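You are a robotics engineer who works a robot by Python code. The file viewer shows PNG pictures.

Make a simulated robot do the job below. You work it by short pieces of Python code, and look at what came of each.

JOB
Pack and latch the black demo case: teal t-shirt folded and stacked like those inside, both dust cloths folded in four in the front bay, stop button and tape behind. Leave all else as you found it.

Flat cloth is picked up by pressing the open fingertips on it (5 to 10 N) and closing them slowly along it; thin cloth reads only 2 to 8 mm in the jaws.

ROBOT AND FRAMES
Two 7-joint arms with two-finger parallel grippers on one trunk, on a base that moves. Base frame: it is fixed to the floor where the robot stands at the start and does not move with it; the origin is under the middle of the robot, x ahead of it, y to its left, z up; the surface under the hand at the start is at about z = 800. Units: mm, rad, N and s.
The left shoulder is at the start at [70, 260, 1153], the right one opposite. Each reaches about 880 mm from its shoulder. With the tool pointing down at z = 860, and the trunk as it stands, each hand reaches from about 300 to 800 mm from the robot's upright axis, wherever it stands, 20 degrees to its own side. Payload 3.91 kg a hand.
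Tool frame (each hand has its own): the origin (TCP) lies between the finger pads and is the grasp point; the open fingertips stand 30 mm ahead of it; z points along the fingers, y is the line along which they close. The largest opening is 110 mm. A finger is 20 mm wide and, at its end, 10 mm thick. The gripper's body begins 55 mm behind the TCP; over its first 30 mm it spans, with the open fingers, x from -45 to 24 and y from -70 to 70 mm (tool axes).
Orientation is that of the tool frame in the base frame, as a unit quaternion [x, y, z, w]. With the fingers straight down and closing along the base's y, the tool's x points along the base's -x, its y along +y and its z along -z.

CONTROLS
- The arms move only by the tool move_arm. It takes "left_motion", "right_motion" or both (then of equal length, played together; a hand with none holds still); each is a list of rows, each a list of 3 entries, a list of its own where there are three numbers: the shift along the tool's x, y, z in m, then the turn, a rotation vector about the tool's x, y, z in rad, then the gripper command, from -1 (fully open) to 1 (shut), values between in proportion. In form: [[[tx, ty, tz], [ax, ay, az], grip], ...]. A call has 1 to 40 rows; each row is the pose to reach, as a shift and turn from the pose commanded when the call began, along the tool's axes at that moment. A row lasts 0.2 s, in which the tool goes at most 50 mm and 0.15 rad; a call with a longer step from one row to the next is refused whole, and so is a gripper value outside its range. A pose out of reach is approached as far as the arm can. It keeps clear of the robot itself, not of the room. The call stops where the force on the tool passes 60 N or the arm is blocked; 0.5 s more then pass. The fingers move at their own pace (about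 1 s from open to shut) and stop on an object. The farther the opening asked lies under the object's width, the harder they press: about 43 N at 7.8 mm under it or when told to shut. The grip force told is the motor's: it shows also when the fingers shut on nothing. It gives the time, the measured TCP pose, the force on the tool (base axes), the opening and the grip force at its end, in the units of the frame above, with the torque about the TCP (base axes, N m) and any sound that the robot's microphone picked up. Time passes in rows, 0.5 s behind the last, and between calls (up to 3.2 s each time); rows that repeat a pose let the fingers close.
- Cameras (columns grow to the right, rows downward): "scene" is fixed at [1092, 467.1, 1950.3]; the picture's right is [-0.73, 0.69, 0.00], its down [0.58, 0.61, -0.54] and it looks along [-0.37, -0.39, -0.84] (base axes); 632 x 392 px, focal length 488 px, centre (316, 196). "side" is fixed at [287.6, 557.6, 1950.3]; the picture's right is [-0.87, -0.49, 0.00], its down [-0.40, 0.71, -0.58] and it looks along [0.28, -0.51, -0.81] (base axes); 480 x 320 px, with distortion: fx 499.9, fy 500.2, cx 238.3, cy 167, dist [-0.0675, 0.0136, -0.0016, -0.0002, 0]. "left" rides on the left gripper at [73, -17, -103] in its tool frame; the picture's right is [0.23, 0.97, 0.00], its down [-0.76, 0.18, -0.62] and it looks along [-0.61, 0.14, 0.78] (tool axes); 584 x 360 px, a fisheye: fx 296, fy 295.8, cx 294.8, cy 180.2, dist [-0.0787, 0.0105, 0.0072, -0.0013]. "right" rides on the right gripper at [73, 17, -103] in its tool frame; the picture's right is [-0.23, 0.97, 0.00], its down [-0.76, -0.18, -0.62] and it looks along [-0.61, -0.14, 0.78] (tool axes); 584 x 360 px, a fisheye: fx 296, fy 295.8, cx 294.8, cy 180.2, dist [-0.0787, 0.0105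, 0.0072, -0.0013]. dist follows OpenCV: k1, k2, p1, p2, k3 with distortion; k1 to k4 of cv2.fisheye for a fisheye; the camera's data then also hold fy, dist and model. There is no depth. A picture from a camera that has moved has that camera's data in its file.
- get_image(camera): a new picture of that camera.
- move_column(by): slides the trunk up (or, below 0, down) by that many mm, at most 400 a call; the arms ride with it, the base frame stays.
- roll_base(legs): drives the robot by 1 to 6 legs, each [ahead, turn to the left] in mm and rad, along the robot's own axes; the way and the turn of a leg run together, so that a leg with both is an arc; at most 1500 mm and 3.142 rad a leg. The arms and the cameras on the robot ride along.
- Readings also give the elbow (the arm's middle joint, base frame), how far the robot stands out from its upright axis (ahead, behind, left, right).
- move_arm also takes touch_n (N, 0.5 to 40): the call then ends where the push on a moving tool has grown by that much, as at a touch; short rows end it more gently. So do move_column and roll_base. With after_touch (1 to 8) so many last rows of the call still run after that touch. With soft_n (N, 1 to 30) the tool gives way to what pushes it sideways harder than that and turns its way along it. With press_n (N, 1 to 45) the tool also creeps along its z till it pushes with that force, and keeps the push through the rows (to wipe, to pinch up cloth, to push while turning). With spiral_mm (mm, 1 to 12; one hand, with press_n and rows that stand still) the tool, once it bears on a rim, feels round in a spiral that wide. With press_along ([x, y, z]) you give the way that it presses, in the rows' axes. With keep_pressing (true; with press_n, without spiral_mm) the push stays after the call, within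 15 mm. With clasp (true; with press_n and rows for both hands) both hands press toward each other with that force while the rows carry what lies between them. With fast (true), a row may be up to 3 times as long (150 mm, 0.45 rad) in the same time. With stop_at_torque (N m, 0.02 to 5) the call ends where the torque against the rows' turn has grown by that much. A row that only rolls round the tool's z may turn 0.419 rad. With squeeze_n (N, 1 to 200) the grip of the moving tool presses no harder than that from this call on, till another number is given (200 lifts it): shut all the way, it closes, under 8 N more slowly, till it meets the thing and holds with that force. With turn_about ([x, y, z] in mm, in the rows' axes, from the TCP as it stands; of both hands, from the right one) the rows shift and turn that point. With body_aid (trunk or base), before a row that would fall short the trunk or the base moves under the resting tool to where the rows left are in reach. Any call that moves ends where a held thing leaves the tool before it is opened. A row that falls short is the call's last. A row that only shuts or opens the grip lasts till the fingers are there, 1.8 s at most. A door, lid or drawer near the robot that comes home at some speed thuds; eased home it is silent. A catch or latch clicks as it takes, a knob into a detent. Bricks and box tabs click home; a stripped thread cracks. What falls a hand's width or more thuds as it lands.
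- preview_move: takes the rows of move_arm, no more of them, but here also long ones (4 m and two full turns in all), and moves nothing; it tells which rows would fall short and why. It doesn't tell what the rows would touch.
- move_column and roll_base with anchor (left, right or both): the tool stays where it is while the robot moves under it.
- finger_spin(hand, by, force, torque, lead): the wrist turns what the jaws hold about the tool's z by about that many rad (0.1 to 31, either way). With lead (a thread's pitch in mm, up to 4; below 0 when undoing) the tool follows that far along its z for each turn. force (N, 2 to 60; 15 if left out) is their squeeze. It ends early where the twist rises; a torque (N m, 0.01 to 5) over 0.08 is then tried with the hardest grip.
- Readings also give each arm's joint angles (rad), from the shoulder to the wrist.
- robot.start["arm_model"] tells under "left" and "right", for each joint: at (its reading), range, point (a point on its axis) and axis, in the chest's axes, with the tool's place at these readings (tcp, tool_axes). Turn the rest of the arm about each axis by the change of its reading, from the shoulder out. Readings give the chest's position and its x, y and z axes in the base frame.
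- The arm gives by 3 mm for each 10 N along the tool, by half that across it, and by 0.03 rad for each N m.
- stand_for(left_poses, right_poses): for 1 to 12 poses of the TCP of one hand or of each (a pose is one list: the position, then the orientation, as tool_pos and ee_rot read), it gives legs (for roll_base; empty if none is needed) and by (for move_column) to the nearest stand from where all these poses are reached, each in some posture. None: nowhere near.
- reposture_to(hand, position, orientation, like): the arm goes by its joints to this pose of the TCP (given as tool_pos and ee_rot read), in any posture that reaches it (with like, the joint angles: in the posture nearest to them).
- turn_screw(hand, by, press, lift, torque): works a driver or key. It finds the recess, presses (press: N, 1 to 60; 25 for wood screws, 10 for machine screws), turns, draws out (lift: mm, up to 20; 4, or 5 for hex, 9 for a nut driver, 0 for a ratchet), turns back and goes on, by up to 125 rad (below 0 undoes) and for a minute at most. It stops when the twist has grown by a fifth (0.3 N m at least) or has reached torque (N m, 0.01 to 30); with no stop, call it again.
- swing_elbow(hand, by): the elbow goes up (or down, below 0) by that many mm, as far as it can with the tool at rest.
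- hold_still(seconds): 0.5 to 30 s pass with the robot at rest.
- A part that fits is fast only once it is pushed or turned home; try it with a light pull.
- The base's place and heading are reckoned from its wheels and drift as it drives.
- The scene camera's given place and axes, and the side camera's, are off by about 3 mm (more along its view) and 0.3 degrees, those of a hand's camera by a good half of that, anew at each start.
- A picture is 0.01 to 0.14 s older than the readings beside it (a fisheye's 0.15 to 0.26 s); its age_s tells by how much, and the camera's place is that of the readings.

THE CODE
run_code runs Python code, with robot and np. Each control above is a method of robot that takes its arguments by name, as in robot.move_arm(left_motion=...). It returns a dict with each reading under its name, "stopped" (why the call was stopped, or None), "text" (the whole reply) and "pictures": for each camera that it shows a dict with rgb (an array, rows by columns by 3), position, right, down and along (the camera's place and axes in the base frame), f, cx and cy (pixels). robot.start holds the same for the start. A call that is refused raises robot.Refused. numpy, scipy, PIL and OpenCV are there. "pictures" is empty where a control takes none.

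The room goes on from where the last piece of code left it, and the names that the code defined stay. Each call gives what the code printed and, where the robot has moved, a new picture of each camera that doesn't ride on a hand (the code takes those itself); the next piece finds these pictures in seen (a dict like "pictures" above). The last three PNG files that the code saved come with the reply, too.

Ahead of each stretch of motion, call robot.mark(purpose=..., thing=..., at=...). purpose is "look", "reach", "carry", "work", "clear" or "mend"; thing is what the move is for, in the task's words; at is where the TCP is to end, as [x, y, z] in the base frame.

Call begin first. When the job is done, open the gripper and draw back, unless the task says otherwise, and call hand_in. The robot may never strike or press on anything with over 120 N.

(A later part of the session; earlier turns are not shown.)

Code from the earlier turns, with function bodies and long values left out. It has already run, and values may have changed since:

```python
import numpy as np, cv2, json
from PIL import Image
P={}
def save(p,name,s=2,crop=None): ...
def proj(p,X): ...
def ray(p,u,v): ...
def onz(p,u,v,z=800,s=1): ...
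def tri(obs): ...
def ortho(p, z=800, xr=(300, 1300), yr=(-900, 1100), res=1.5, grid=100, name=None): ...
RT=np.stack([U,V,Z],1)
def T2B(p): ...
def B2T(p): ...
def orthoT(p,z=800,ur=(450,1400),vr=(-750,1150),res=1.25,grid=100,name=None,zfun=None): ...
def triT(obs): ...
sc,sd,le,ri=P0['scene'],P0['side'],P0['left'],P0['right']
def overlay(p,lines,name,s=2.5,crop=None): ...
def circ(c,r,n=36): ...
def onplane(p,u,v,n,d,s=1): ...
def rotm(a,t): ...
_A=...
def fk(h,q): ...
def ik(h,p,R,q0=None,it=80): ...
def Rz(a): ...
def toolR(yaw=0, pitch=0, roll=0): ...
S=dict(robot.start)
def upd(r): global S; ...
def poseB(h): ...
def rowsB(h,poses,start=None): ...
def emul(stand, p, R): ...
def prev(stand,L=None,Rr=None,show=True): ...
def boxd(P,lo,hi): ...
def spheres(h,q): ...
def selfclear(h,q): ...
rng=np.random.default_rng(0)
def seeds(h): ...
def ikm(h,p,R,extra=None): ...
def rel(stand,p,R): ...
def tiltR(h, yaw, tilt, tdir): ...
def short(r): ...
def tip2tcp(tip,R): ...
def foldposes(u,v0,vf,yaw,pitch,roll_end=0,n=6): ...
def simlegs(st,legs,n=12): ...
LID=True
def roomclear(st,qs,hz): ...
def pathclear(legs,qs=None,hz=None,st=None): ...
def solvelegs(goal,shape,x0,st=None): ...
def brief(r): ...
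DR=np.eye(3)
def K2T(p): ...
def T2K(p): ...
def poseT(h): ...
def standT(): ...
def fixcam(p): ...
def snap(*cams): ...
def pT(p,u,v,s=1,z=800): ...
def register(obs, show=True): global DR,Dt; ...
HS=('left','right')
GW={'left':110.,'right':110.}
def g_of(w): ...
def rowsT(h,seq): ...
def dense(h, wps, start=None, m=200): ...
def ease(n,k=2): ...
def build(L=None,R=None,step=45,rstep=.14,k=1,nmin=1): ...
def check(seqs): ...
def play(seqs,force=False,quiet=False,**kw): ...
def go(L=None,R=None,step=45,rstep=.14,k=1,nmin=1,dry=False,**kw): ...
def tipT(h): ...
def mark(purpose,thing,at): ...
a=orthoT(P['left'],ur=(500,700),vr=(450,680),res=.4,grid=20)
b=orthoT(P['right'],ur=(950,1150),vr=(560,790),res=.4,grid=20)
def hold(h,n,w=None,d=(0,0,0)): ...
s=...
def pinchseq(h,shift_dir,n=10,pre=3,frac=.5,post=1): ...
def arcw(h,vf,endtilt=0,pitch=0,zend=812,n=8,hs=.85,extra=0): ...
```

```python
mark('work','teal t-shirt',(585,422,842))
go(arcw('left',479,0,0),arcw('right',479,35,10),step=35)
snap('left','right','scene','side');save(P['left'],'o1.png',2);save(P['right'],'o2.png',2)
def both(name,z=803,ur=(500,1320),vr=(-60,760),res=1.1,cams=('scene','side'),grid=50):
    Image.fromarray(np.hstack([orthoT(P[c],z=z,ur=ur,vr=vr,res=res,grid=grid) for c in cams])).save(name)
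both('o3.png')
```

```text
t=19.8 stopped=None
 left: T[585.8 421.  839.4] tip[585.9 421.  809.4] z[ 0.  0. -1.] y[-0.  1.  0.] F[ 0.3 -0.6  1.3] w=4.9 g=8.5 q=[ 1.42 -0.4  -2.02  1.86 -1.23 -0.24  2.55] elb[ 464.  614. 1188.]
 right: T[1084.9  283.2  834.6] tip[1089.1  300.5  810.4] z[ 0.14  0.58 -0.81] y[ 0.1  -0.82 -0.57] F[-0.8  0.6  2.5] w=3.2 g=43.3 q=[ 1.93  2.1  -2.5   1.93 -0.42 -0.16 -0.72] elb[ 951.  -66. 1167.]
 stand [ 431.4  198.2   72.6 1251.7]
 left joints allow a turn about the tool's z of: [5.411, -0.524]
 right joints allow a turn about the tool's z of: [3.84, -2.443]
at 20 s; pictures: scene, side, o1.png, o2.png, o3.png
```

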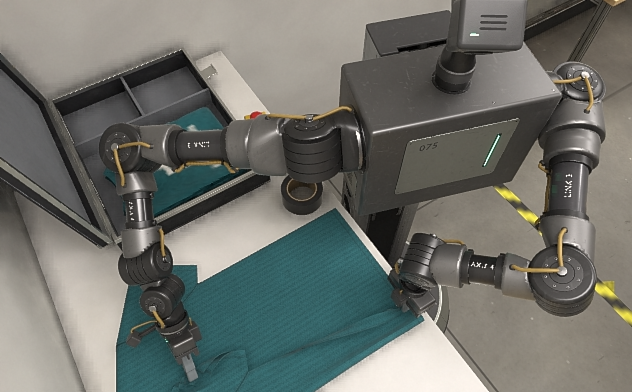

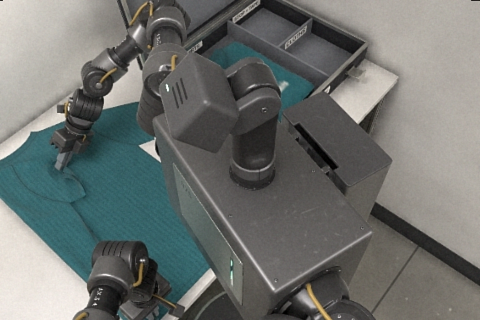

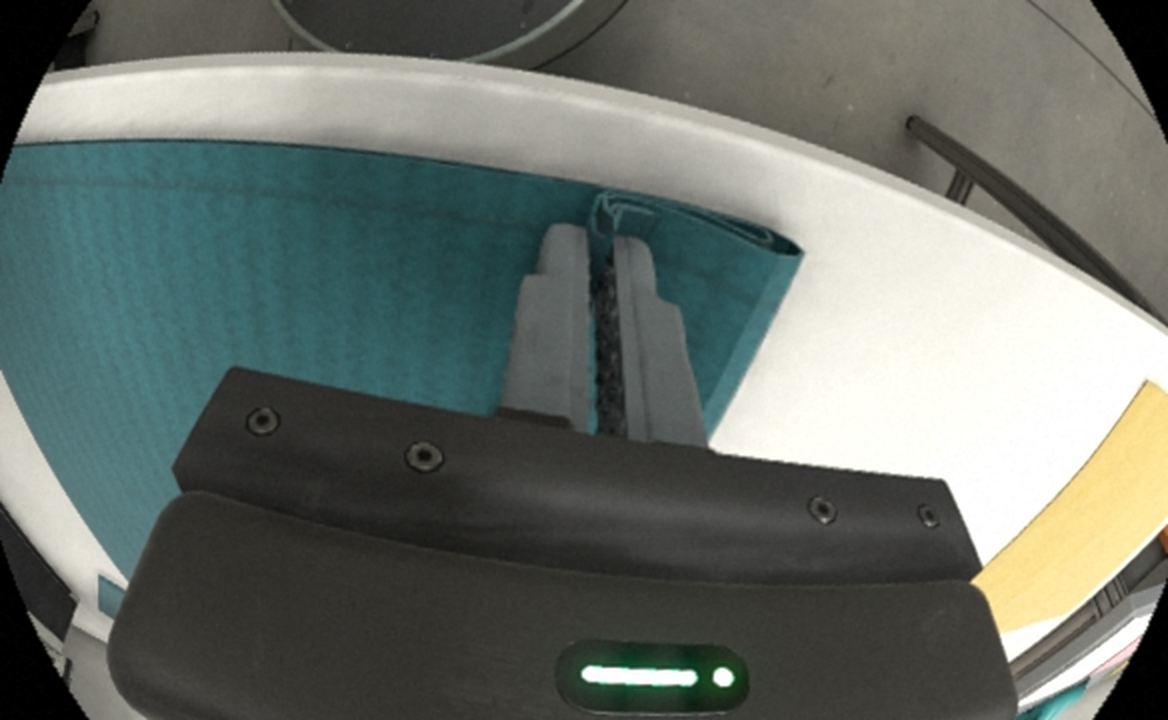

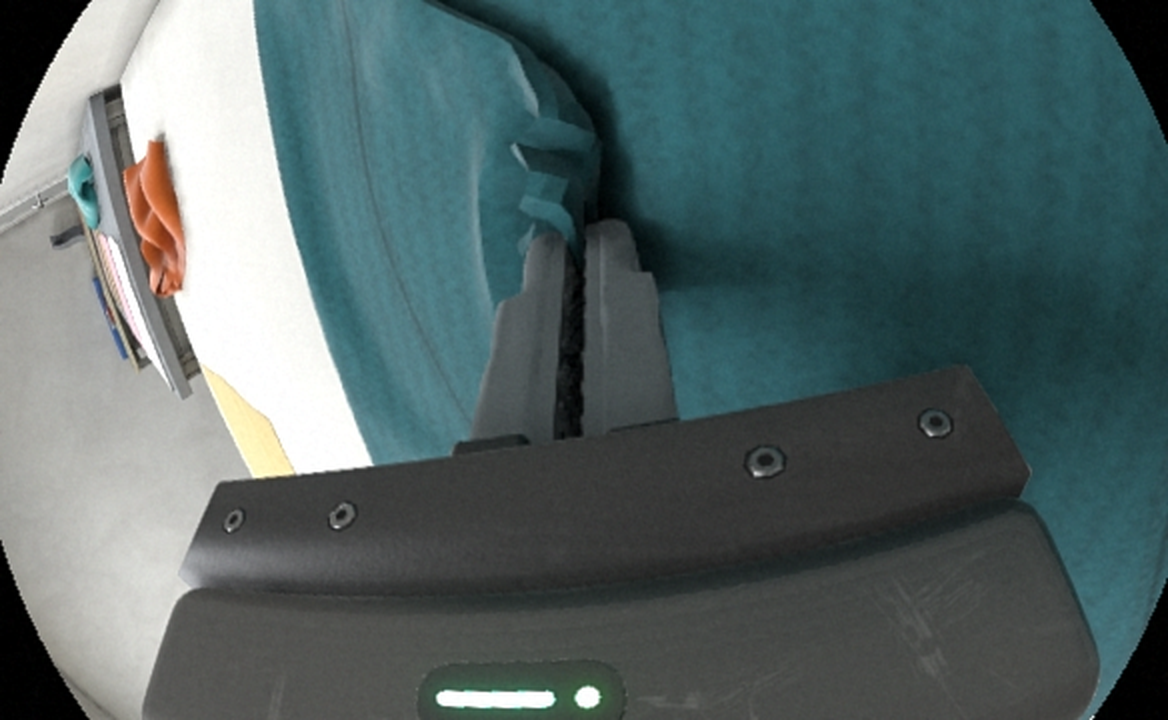

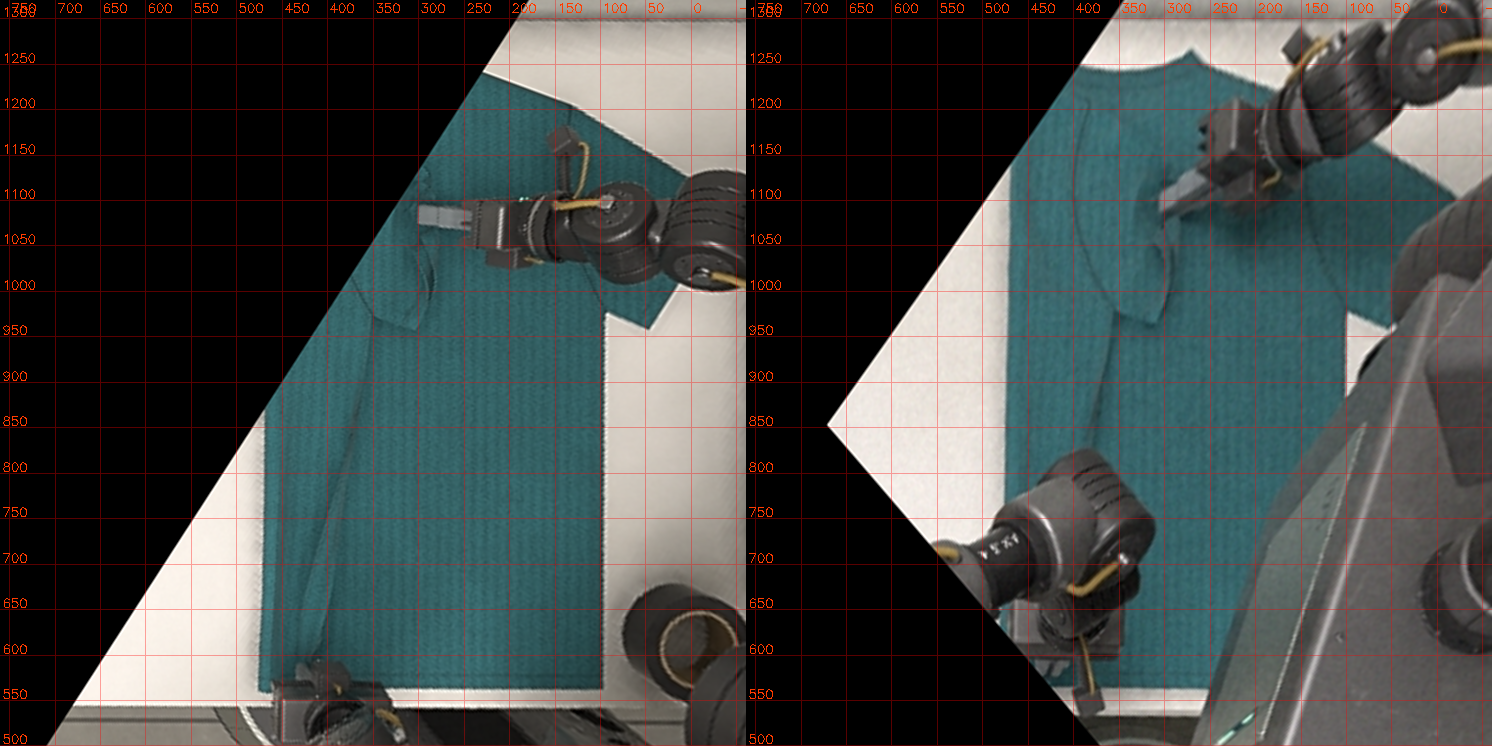

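```python
_,RL=poseT('left');_,RR=poseT('right')
rx=lambda d:rotm([1,0,0],np.radians(d));ry=lambda d:rotm([0,1,0],-np.radians(d))
Lw=[((586,418,812),RL,20,2),((586,372,813),rx(-14)@RL,26,3),((588,365,850),rx(-16)@RL,36,1.5),((600,400,900),rx(-10)@RL,44,2)]
Rw=[((1089,297,817),RR,20,2),((1089,245,818),rx(-12)@RR,26,3),((1085,232,850),rx(-18)@RR,40,1.5),((1040,300,930),toolR(180),56,2)]
go(Lw,Rw,dry=True,step=45)
mark('clear','teal t-shirt',(600,400,930))
go(Lw,Rw,step=45,nmin=12)
snap('left','right','scene','side');save(P['left'],'o1.png',2);save(P['right'],'o2.png',2)
both('o3.png')
```

```text
15 every row is in reach
t=24.4 stopped=None
 left: T[600.2 405.1 929.8] tip[600.2 399.8 900.3] z[-0.   -0.18 -0.98] y[ 0.    0.98 -0.18] F[ 0.2  0.1 -0.2] w=42.9 g=0.0 q=[ 1.56 -0.33 -1.79  1.94 -1.22  0.01  2.56] elb[ 449.  638. 1242.]
 right: T[1040.2  300.4  959.5] tip[1040.2  300.4  929.5] z[-0. -0. -1.] y[-0. -1.  0.] F[ 0.2  0.  -0.2] w=56.4 g=0.0 q=[ 1.4   1.67 -1.52  2.17 -1.46 -0.05  0.2 ] elb[1040.   62. 1254.]
 stand [ 432.   198.    72.6 1251.9]
 left joints allow a turn about the tool's z of: [5.585, -0.349]
 right joints allow a turn about the tool's z of: [2.793, -3.142]
at 24 s; pictures: scene, side, o1.png, o2.png, o3.png
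```

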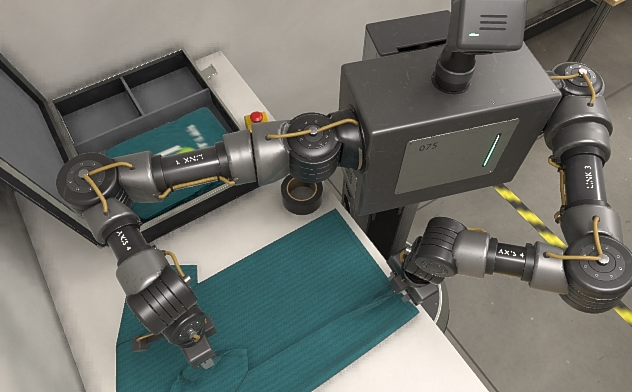

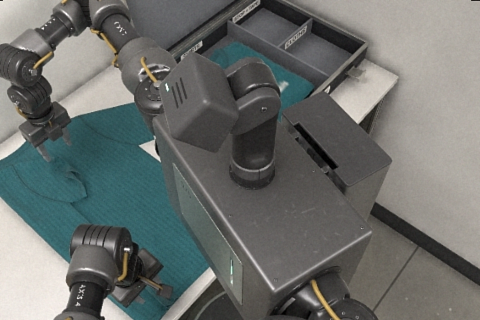

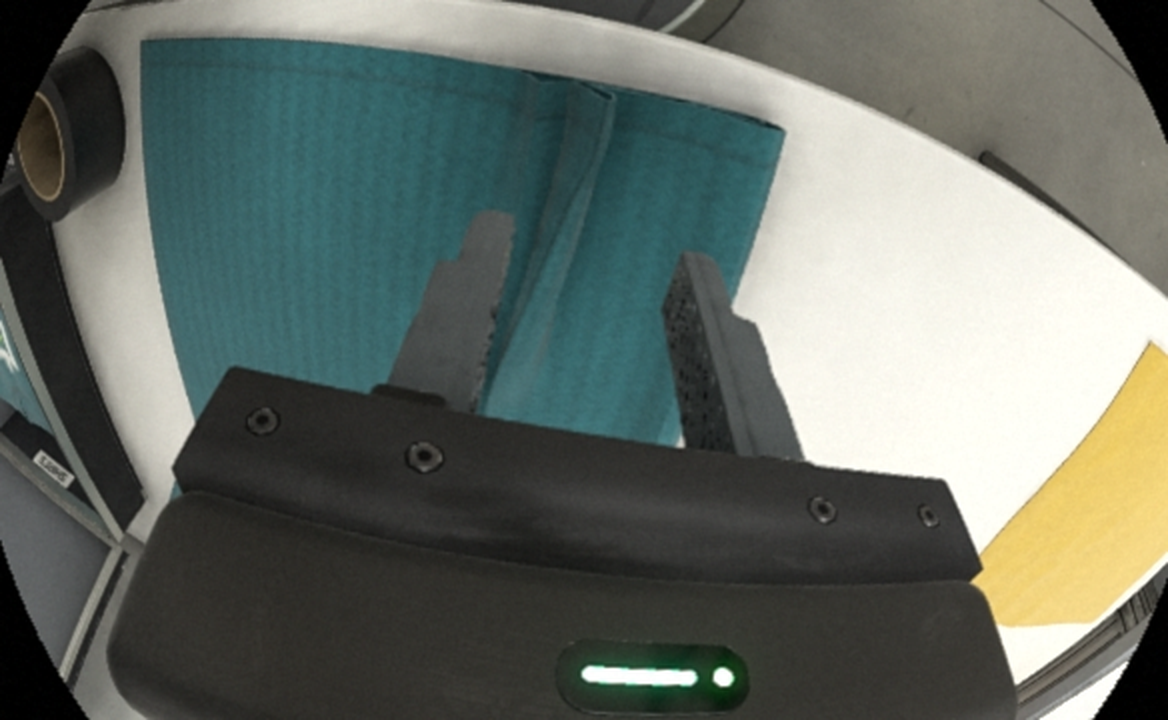

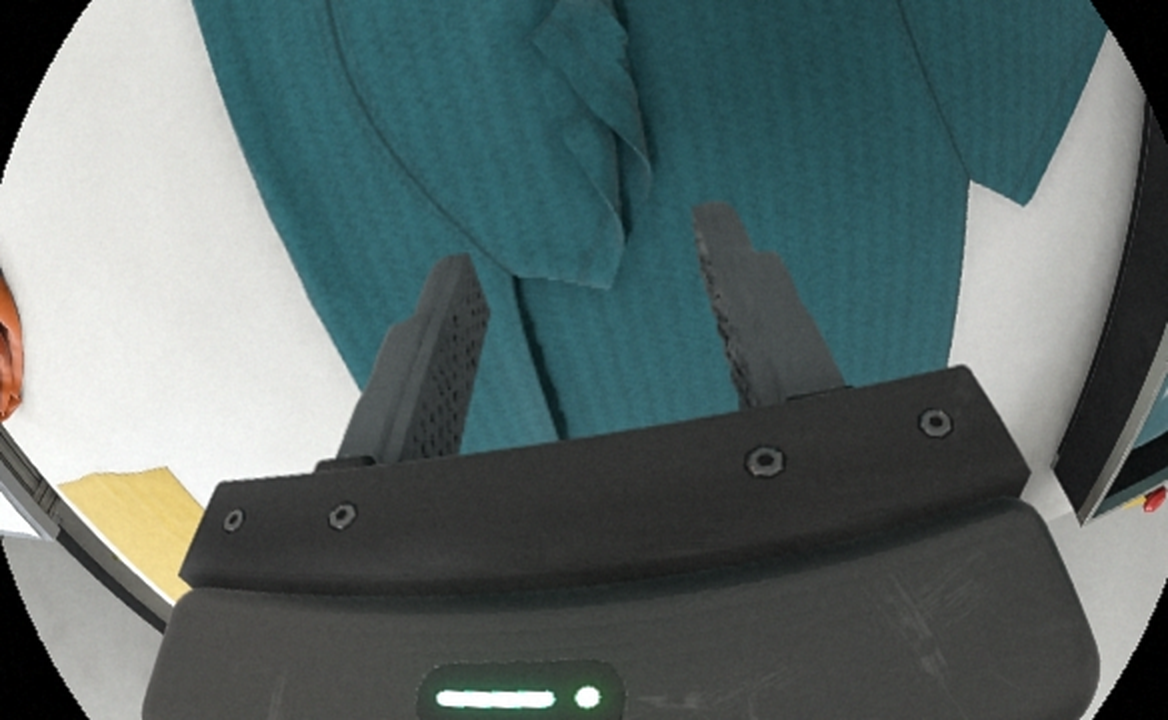

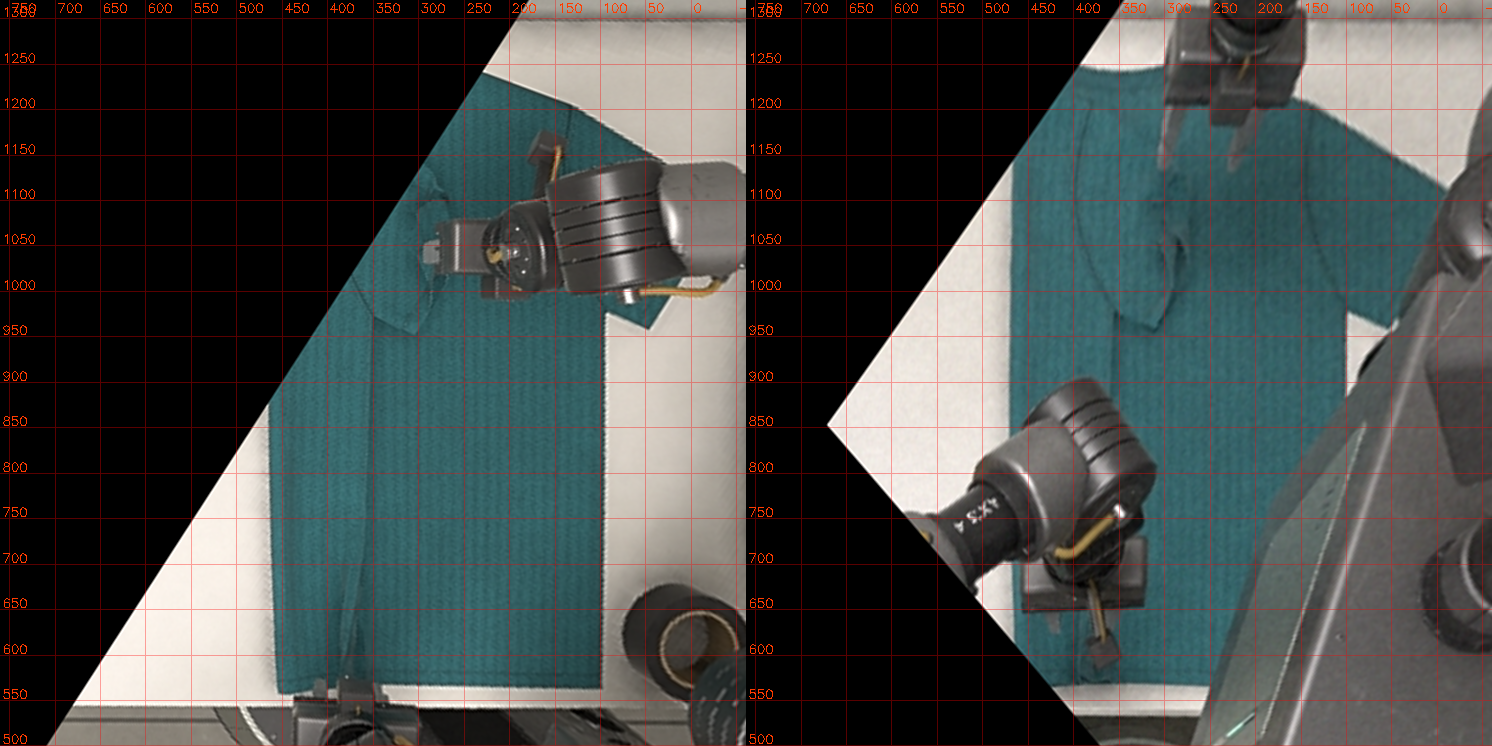

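```python
for z in (830,840):
    Image.fromarray(np.hstack([orthoT(p,z=z,ur=(620,1140),vr=(-660,-50),res=.8,grid=50) for p in (sc,sd)])).save(f'o{z}.png')
Image.fromarray(np.hstack([orthoT(P['left'],z=803,ur=(500,800),vr=(50,600),res=.7,grid=50),orthoT(P['right'],z=803,ur=(850,1150),vr=(-60,490),res=.7,grid=50)])).save('o3.png')
for st in [(415,-100,72),(415,-110,70)]:
    legs=solvelegs(st,lambda x:[[x[0],x[1]],[x[0],x[2]]],[-160,.3,-.3]);print(legs,pathclear(legs))
```

```text
[[-150.8, 0.4971], [-150.8, -0.5084]] (array([ 415., -100.,   72.]), {'wallR': 347, 'wallB': 146, 'lid': -32, 'col': -26, 'legs': 218})
[[-156.1, 0.5183], [-156.1, -0.5644]] (array([ 415., -110.,   70.]), {'wallR': 316, 'wallB': 146, 'lid': -33, 'col': -31, 'legs': 209})
at 24 s; pictures: o830.png, o840.png, o3.png
```

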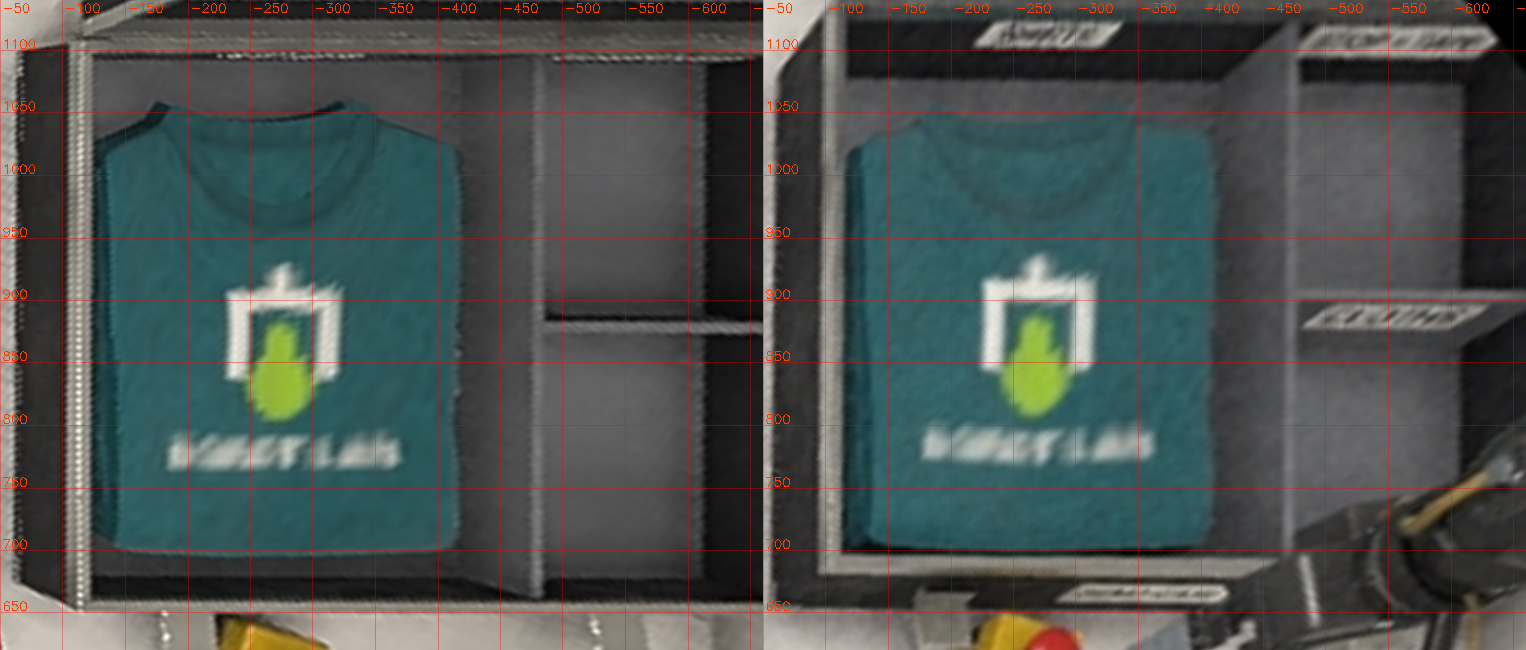

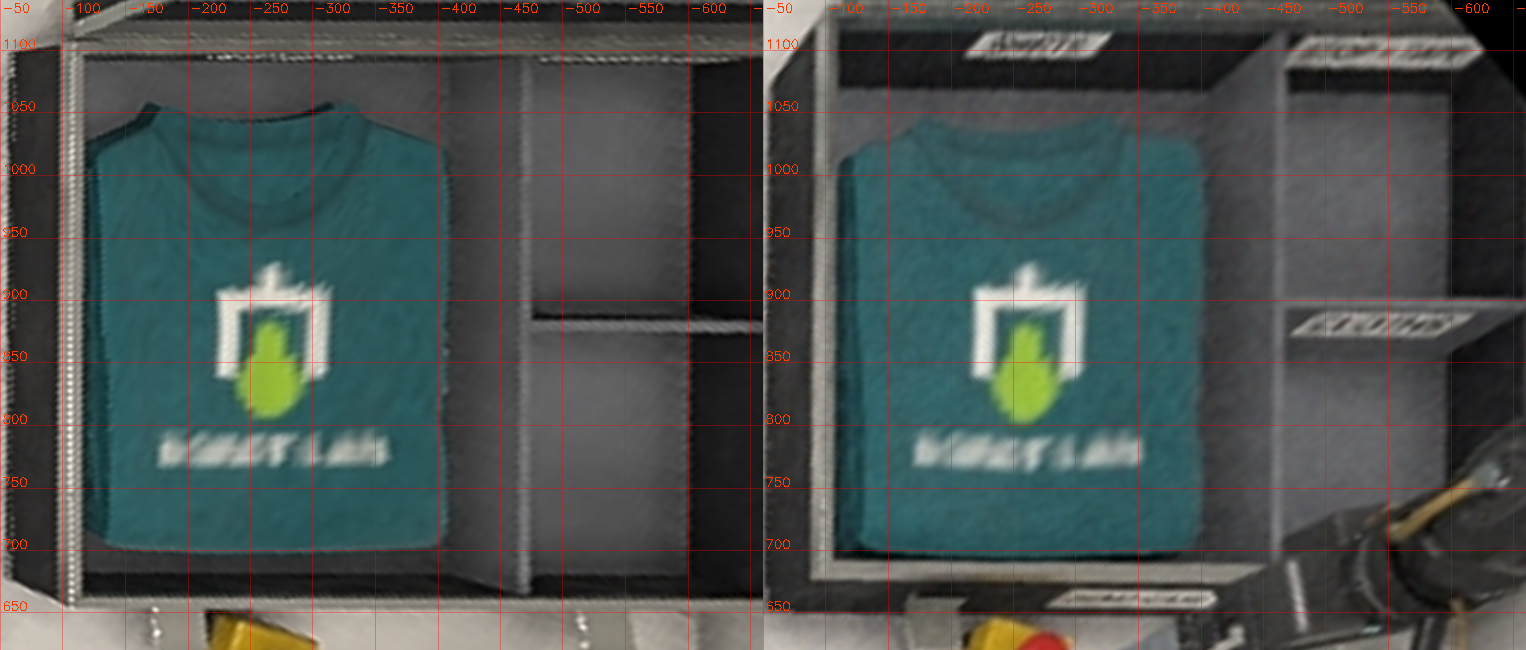

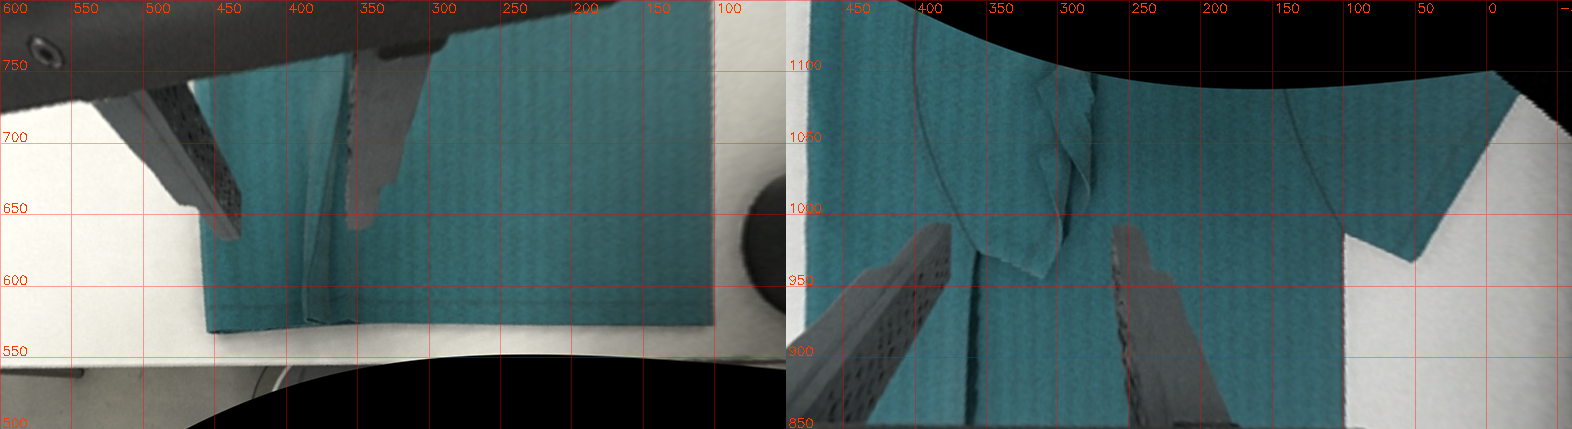

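```python
def liddist(C):
    a=np.radians(10);d=C-[1104,0,876];n=np.array([np.cos(a),0,-np.sin(a)]);t=np.array([np.sin(a),0,np.cos(a)])
    Lc=np.stack([d@n,C[:,1],d@t],1);return boxd(Lc,np.array([0,-640,0]),np.array([35,-76,445]))
def roomclear(st,qs,hz):
    Q=Rz(np.radians(st[2]));res={};Cs=[];rs=[]
    for h in qs:
        C,r=spheres(h,qs[h]);Cs.append(C);rs.append(r+10)
    Cs.append(np.array([[70,260,0],[70,-260,0]]));rs.append(np.array([85,85]))
    C=np.vstack(Cs)@Q.T+[st[0],st[1],hz];r=np.concatenate(rs)
    res['wallR']=(C[:,1]+655-r).min();res['wallB']=(1300-C[:,0]-r).min()
    if LID: res['lid']=(liddist(C)-r).min()
    col=np.array([[-68,95,0],[-68,-95,0],[-245,95,0],[-245,-95,0]])@Q.T+[st[0],st[1],0]
    res['col']=537-col[:,0].max()
    res['legs']=min(np.hypot(st[0]-570,st[1]+600),np.hypot(st[0]-577,st[1]-1015))-305
    return res
def foldR(u,v0,vf,yaw,pitch,end_roll,end_pitch,n=6):
    out=[];r=v0-vf;R=ry(pitch)@toolR(yaw)
    out.append((tip2tcp((u,v0-22,860),R),R));out.append((tip2tcp((u,v0-22,800),R),R))
    for k in range(1,n+1):
        a=np.pi*k/n;Rk=ry(end_pitch*k/n)@rx(end_roll*k/n)@R
        out.append((tip2tcp((u,vf+r*np.cos(a),800+.85*abs(r)*np.sin(a)),Rk),Rk))
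    return out
for st in [(385,-115,70),(375,-115,66),(385,-135,70),(370,-100,62)]:
    legs=solvelegs(st,lambda x:[[-40,x[1]],[x[0],0],[-50,x[2]]],[-200,.2,-.3]);print(legs,pathclear(legs))
    for pn in (0,12):
        print('   ',pn,short(prev((*st,0),foldR(592,152,200,0,pn,0,0),foldR(1088,35,200,180,0,20,20),show=False)))
```

```text
[[-40.0, 0.1833], [-227.0, 0.0], [-50.0, -0.2295]] (array([ 385., -115.,   70.]), {'wallR': 311, 'wallB': 146, 'lid': 29, 'col': 27, 'legs': 214})
    0 every row is in reach
    12 every row is in reach
[[-40.0, 0.1533], [-228.7, 0.0], [-50.0, -0.2692]] (array([ 375., -115.,   66.]), {'wallR': 268, 'wallB': 146, 'lid': 33, 'col': 30, 'legs': 218})
    0 every row is in reach
    12 every row is in reach
[[-40.0, 0.1915], [-246.9, 0.0], [-50.0, -0.2377]] (array([ 385., -135.,   70.]), {'wallR': 290, 'wallB': 146, 'lid': 27, 'col': 26, 'legs': 195})
    0 every row is in reach
    12 every row is in reach
[[-40.0, 0.1322], [-215.1, 0.0], [-50.0, -0.318]] (array([ 370., -100.,   62.]), {'wallR': 241, 'wallB': 146, 'lid': 35, 'col': 32, 'legs': 234})
    0 every row is in reach
    12 every row is in reach
at 24 s; pictures: scene, side
```

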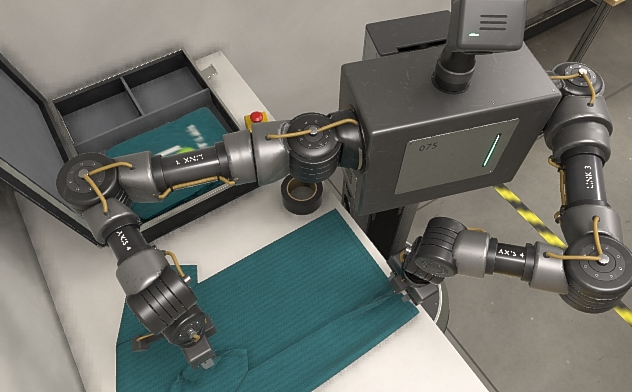

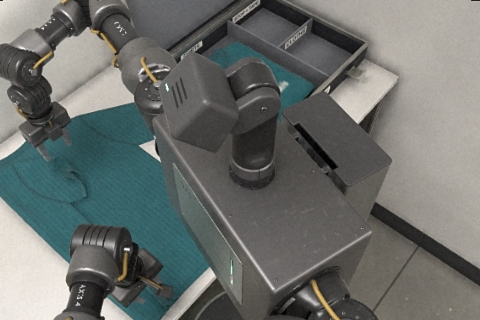

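```python
for st in [(355,-105,62),(350,-100,60),(360,-115,63)]:
    legs=solvelegs(st,lambda x:[[-100,x[1]],[x[0],0],[-50,x[2]]],[-200,.2,-.3]);print(legs,pathclear(legs))
    for er,ep in ((20,20),(25,25)):
        print('   ',er,short(prev((*st,0),foldR(592,152,200,0,0,0,0),foldR(1088,35,200,180,0,er,ep),show=False)))
    st_=standT();print([ (np.round(s).tolist(),round(roomclear(s,{h:np.array(S[h+'_joint angles']) for h in HS},1252)['lid'])) for s in simlegs(st_,legs,3)])
```

```text
[[-100.0, 0.0902], [-163.2, 0.0], [-50.0, -0.276]] (array([ 355., -105.,   62.]), {'wallR': 235, 'wallB': 146, 'lid': 49, 'col': 35, 'legs': 235})
    20 every row is in reach
    25 every row is in reach
[([432.0, 198.0, 73.0], 107), ([423.0, 166.0, 74.0], 100), ([414.0, 134.0, 76.0], 94), ([407.0, 101.0, 78.0], 89), ([395.0, 48.0, 78.0], 71), ([384.0, -5.0, 78.0], 73), ([372.0, -58.0, 78.0], 85), ([368.0, -74.0, 73.0], 84), ([362.0, -90.0, 67.0], 49), ([355.0, -105.0, 62.0], 56)]
[[-100.0, 0.0685], [-159.7, 0.0], [-50.0, -0.2892]] (array([ 350., -100.,   60.]), {'wallR': 220, 'wallB': 146, 'lid': 52, 'col': 35, 'legs': 241})
    20 every row is in reach
    25 every row is in reach
[([432.0, 198.0, 73.0], 107), ([422.0, 166.0, 74.0], 97), ([414.0, 134.0, 75.0], 89), ([406.0, 102.0, 77.0], 82), ([393.0, 50.0, 77.0], 71), ([381.0, -2.0, 77.0], 78), ([368.0, -54.0, 77.0], 90), ([364.0, -70.0, 71.0], 76), ([358.0, -85.0, 66.0], 52), ([350.0, -100.0, 60.0], 63)]
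[[-100.0, 0.1169], [-171.8, 0.0], [-50.0, -0.2852]] (array([ 360., -115.,   63.]), {'wallR': 236, 'wallB': 146, 'lid': 45, 'col': 35, 'legs': 224})
    20 every row is in reach
    25 every row is in reach
[([432.0, 198.0, 73.0], 107), ([423.0, 166.0, 75.0], 104), ([415.0, 134.0, 77.0], 101), ([408.0, 101.0, 79.0], 98), ([397.0, 45.0, 79.0], 73), ([387.0, -12.0, 79.0], 69), ([376.0, -68.0, 79.0], 79), ([372.0, -84.0, 74.0], 87), ([367.0, -100.0, 68.0], 45), ([360.0, -115.0, 63.0], 51)]
at 24 s; pictures: scene, side
```

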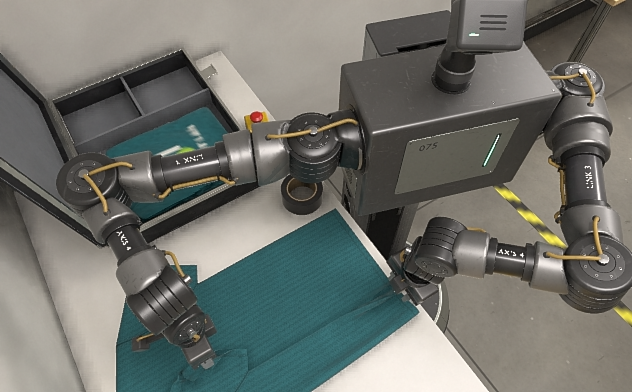

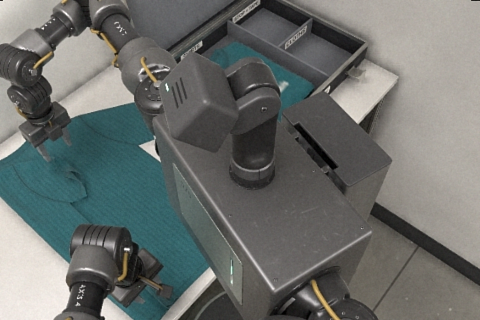

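```python
legs=solvelegs((350,-100,60),lambda x:[[-100,x[1]],[x[0],0],[-50,x[2]]],[-200,.2,-.3])
mark('reach','teal t-shirt',(560,115,930))
r=upd(robot.roll_base(legs=legs));brief(r)
snap('left','right','scene','side');save(P['left'],'o1.png',2);save(P['right'],'o2.png',2)
Image.fromarray(np.hstack([orthoT(P['left'],z=803,ur=(480,1130),vr=(-250,500),res=1,grid=50),orthoT(P['right'],z=803,ur=(480,1130),vr=(-300,450),res=1,grid=50)])).save('o3.png')
```

```text
t=28.0 stopped=None
 left: T[561.1  68.2 929.7] tip[559.9  63.1 900.2] z[-0.04 -0.17 -0.98] y[ 0.21  0.96 -0.18] F[ 0.1  0.1 -0.3] w=42.9 g=0.2 q=[ 1.56 -0.33 -1.79  1.94 -1.22  0.01  2.56] elb[ 453.  327. 1241.]
 right: T[ 967.9 -129.3  959.1] tip[ 967.9 -129.2  929.1] z[-0.  0. -1.] y[-0.22 -0.98 -0.  ] F[-0.1 -0.1 -0.2] w=56.4 g=0.0 q=[ 1.39  1.67 -1.52  2.17 -1.46 -0.06  0.2 ] elb[ 906. -363. 1255.]
 stand [ 352.2  -98.4   60.2 1251.9]
at 28 s; pictures: scene, side, o1.png, o2.png, o3.png
```

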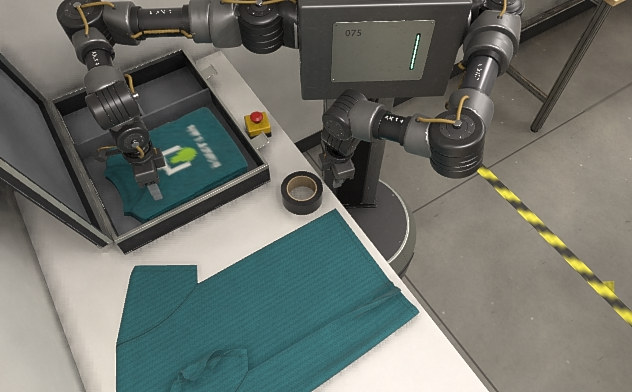

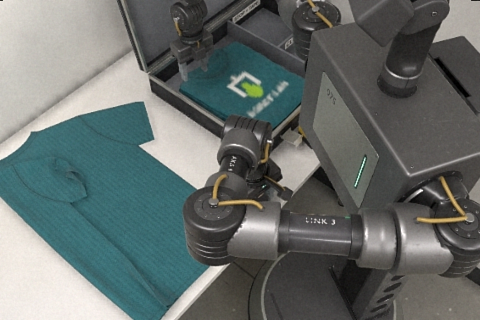

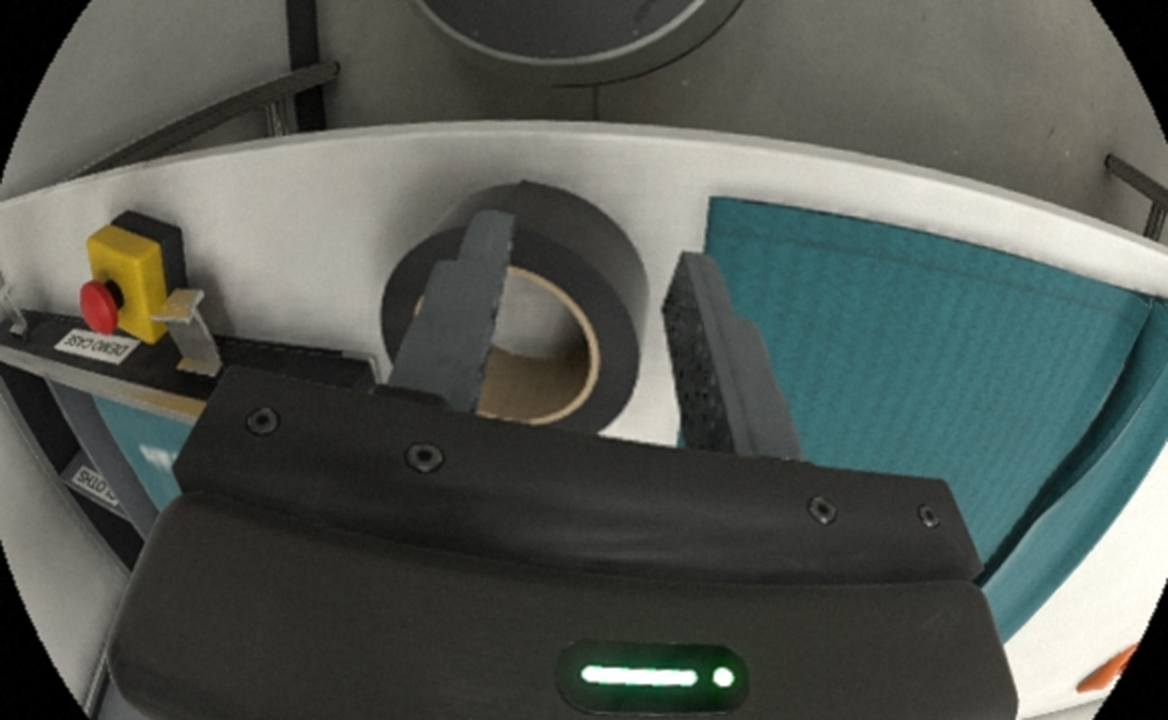

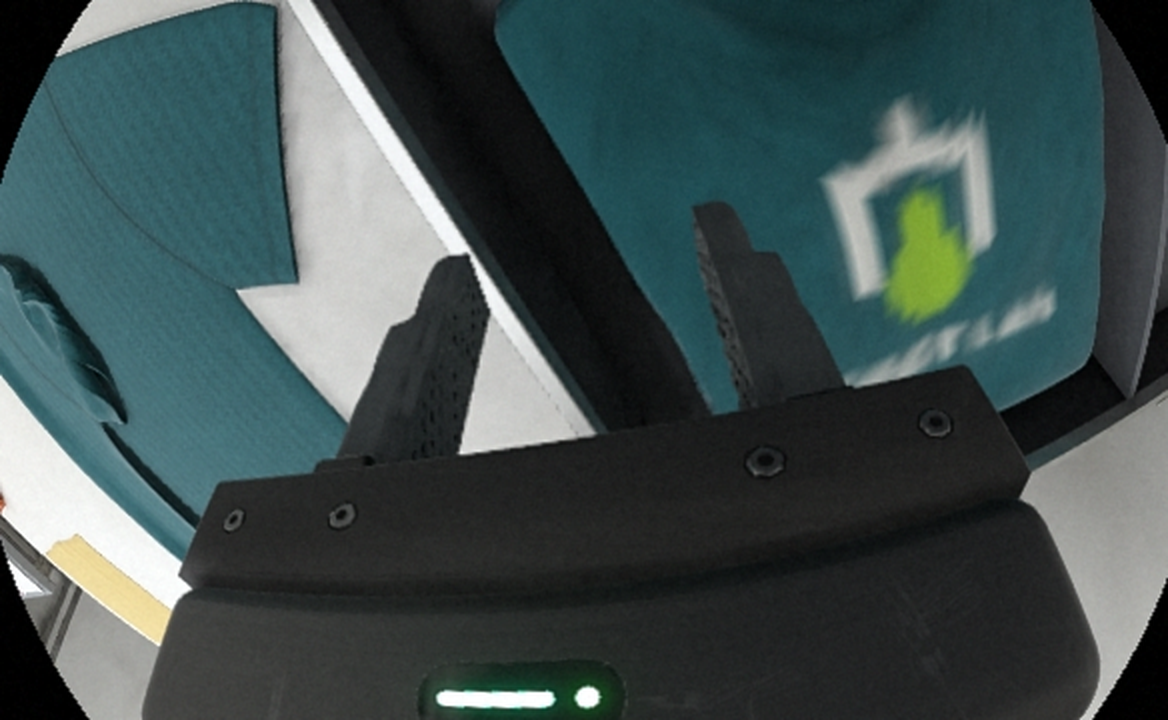

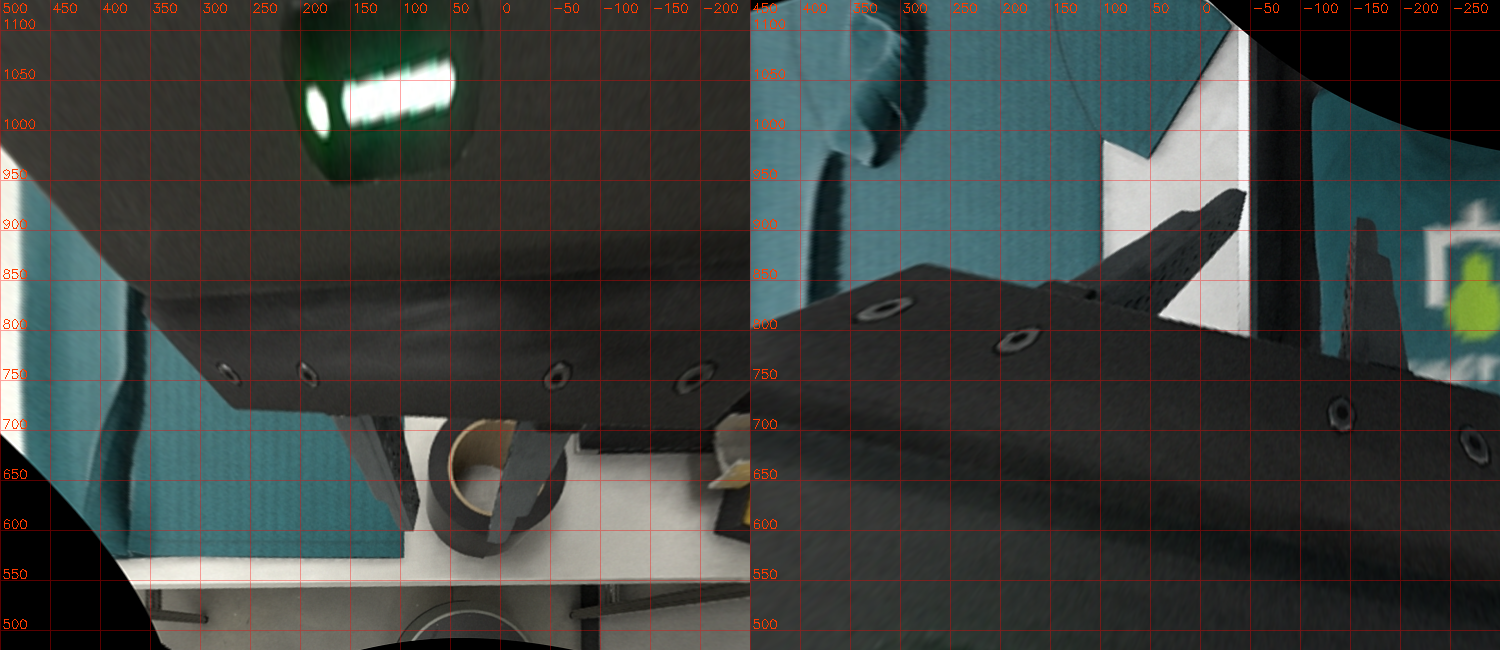

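```python
L_,R_=P['left'],P['right']
print(pT(P['scene'],336,209,1,803),pT(P['scene'],197.5,282.5,1,803))
register([(pT(L_,710,197,2,803),563,98),(pT(R_,236,290,2,803),978,98),(pT(L_,560,133,2),540,None),(pT(L_,1000,204,2),540,None),(pT(L_,200,158,2),540,None)])
print('sleeve tip',pT(P['right'],277,8,2,803))
Lw=[((580,120,875),toolR(-3),42),((585,130,815),toolR(0),42)]
Rw=[((1060,0,915),toolR(178),50),((1088,10,815),toolR(180),50)]
mark('reach','teal t-shirt',(585,130,845))
go(Lw,Rw,step=40)
snap('left','right')
a=orthoT(P['left'],z=803,ur=(500,700),vr=(0,230),res=.4,grid=20);b=orthoT(P['right'],z=803,ur=(950,1150),vr=(-100,130),res=.4,grid=20)
Image.fromarray(np.hstack([a,b])).save('o3.png')
```

```text
[562.88770594 103.09254904 803.        ] [976.51597095  92.95214664 803.        ]
shift [-11.9   2.4] deg -0.11 res [-1.4  0.7  0.5 -0.7 -0.5  0.2  1.3] stand [ 340.3  -95.9   60.1 1251.9]
sleeve tip [1091.73010254  -30.39632005  803.        ]
NOT RUN: right hand would fall short: row 10, 11 (row 10: joint 1 at its end (1 is at the shoulder); short by 7.0 mm and 0.0 rad; another posture of the arm reaches the last pose; with body_aid the robot looks for a place from which the rows are in reach)
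Traceback (most recent call last):
  File "code25", line 9, in <module>
    go(Lw,Rw,step=40)
    ~~^^^^^^^^^^^^^^^
  File "code15", line 53, in go
    return play(s,**kw)
  File "code15", line 42, in play
    if 'every row is in reach' not in t or 'short' in t: print('NOT RUN:',t);raise RuntimeError('preview')
                                                                             ^^^^^^^^^^^^^^^^^^^^^^^^^^^^^
RuntimeError: preview
at 28 s; pictures: scene, side
```

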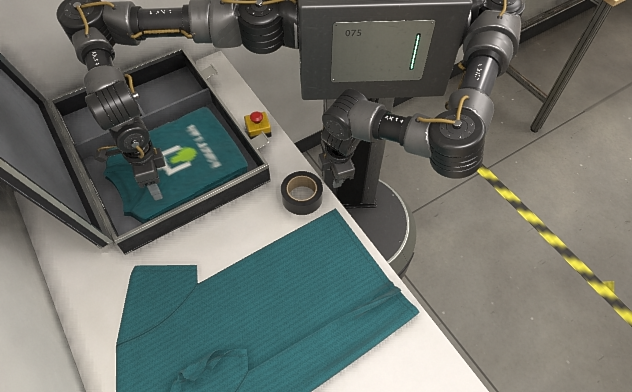

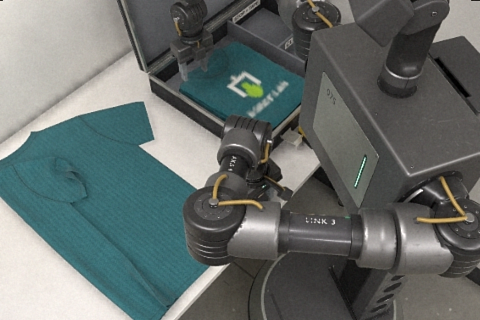

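```python
def seqfold(u,v0,vf,R,er,ep,n=10):
    out=[];r=v0-vf
    out.append((tip2tcp((u,v0,802),R),R,0))
    for k in range(1,n+1):
        a=np.pi*k/n;Rk=ry(ep*k/n)@rx(er*k/n)@R
        out.append((tip2tcp((u,vf+r*np.cos(a),802+12*k/n+.85*abs(r)*np.sin(a)),Rk),Rk,0))
    return out
for mid in [(1060,0,915),(1040,30,915),(1020,60,920),(1075,10,930),(1010,20,900)]:
    for pit in (0,8):
        Rg=ry(pit)@toolR(180)
        s=build(None,[(mid,toolR(176),50),((1088,12,815),Rg,50)],step=40)
        s['right']+=seqfold(1088,34,200,Rg,25,25-pit)
        print(mid,pit,check(s)[:150])
```

```text
(1060, 0, 915) 0 right hand would fall short: row 9, 10, 11, 18, 19, 20, 21 (row 9: joint 1 at its end (1 is at the shoulder); short by 6.0 mm and 0.0 rad; another pos
(1060, 0, 915) 8 right hand would fall short: row 10, 11, 18, 19, 20, 21 (row 10: joint 1 at its end (1 is at the shoulder); short by 18.0 mm and 0.017 rad; another po
(1040, 30, 915) 0 right hand would fall short: row 11, 12, 13, 20, 21, 22, 23 (row 11: joint 1 at its end (1 is at the shoulder); short by 11.0 mm and 0.0 rad; another 
(1040, 30, 915) 8 right hand would fall short: row 11, 12, 13, 20, 21, 22, 23 (row 11: joint 1 at its end (1 is at the shoulder); short by 3.0 mm and 0.0 rad; another p
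(1020, 60, 920) 0 right hand would fall short: row 14, 15, 16, 23, 24, 25, 26 (row 14: joint 1 at its end (1 is at the shoulder); short by 20.0 mm and 0.0 rad; another 
(1020, 60, 920) 8 right hand would fall short: row 14, 15, 16, 23, 24, 25, 26 (row 14: joint 1 at its end (1 is at the shoulder); short by 9.0 mm and 0.0 rad; another p
(1075, 10, 930) 0 right hand would fall short: row 11, 12, 13, 20, 21, 22, 23 (row 11: joint 1 at its end (1 is at the shoulder); short by 8.0 mm and 0.0 rad; another p
(1075, 10, 930) 8 right hand would fall short: row 12, 13, 20, 21, 22, 23 (row 12: joint 1 at its end (1 is at the shoulder); short by 18.0 mm and 0.017 rad; another po
(1010, 20, 900) 0 right hand would fall short: row 10, 11, 12, 19, 20, 21, 22 (row 10: joint 1 at its end (1 is at the shoulder); short by 10.0 mm and 0.0 rad; another 
(1010, 20, 900) 8 right hand would fall short: row 11, 12, 19, 20, 21, 22 (row 11: joint 1 at its end (1 is at the shoulder); short by 20.0 mm and 0.017 rad; another po
at 28 s; pictures: scene, side
```

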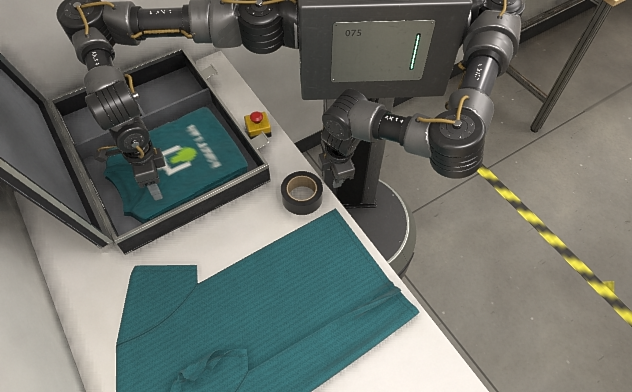

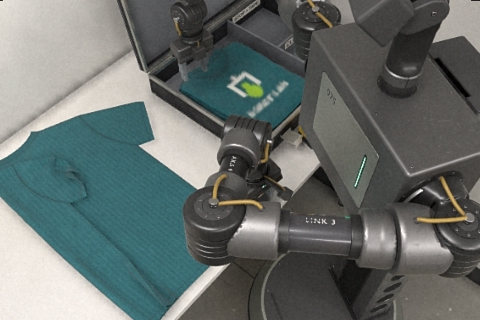

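```python
def chestT():
    return K2T(S['chest position']),DR@RT.T@np.array(S['chest axes']).T
def toChest(p,R):
    c,C=chestT();return C.T@(np.array(p,float)-c),C.T@R
def fkT(h,q):
    c,C=chestT();p,R,pts,_=fk(h,q);return c+C@p,C@R,c+pts@C.T
def postures(h,tip,R,n=40):
    p,Rc=toChest(tip2tcp(tip,R),R);out=[];m=_A[h]
    for k in range(n):
        s=seeds(h)[k%4]+rng.normal(size=7)*.5*(k>3)
        q,e=ik(h,p,Rc,np.clip(s,m['rg'][:,0],m['rg'][:,1]))
        if e<1 and selfclear(h,q)>10 and all(np.abs(q-o).max()>.15 for o in out):out.append(q)
    return sorted(out,key=lambda q:-fkT(h,q)[2][3][2])
def jmargin(h,q): return np.minimum(q-_A[h]['rg'][:,0],_A[h]['rg'][:,1]-q).min()
for q in postures('right',(1075,15,905),toolR(180)):
    print(q.round(2),fkT('right',q)[2][3].round(),round(jmargin('right',q),2))
```

```text
[ 2.02  1.1  -2.53  1.52 -1.03  0.22 -0.13] [ 976. -172. 1311.] 0.03
[ 1.88  1.16 -2.27  1.5  -1.17  0.15 -0.19] [ 978. -184. 1287.] 0.29
[ 1.7   1.19 -1.96  1.46 -1.3   0.07 -0.25] [ 979. -191. 1261.] 0.16
[ 1.57  1.21 -1.76  1.44 -1.38  0.02 -0.28] [ 979. -194. 1246.] 0.09
[ 1.47  1.21 -1.61  1.43 -1.43 -0.02 -0.3 ] [ 979. -196. 1234.] 0.03
at 28 s; pictures: none, as the robot has not moved
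```

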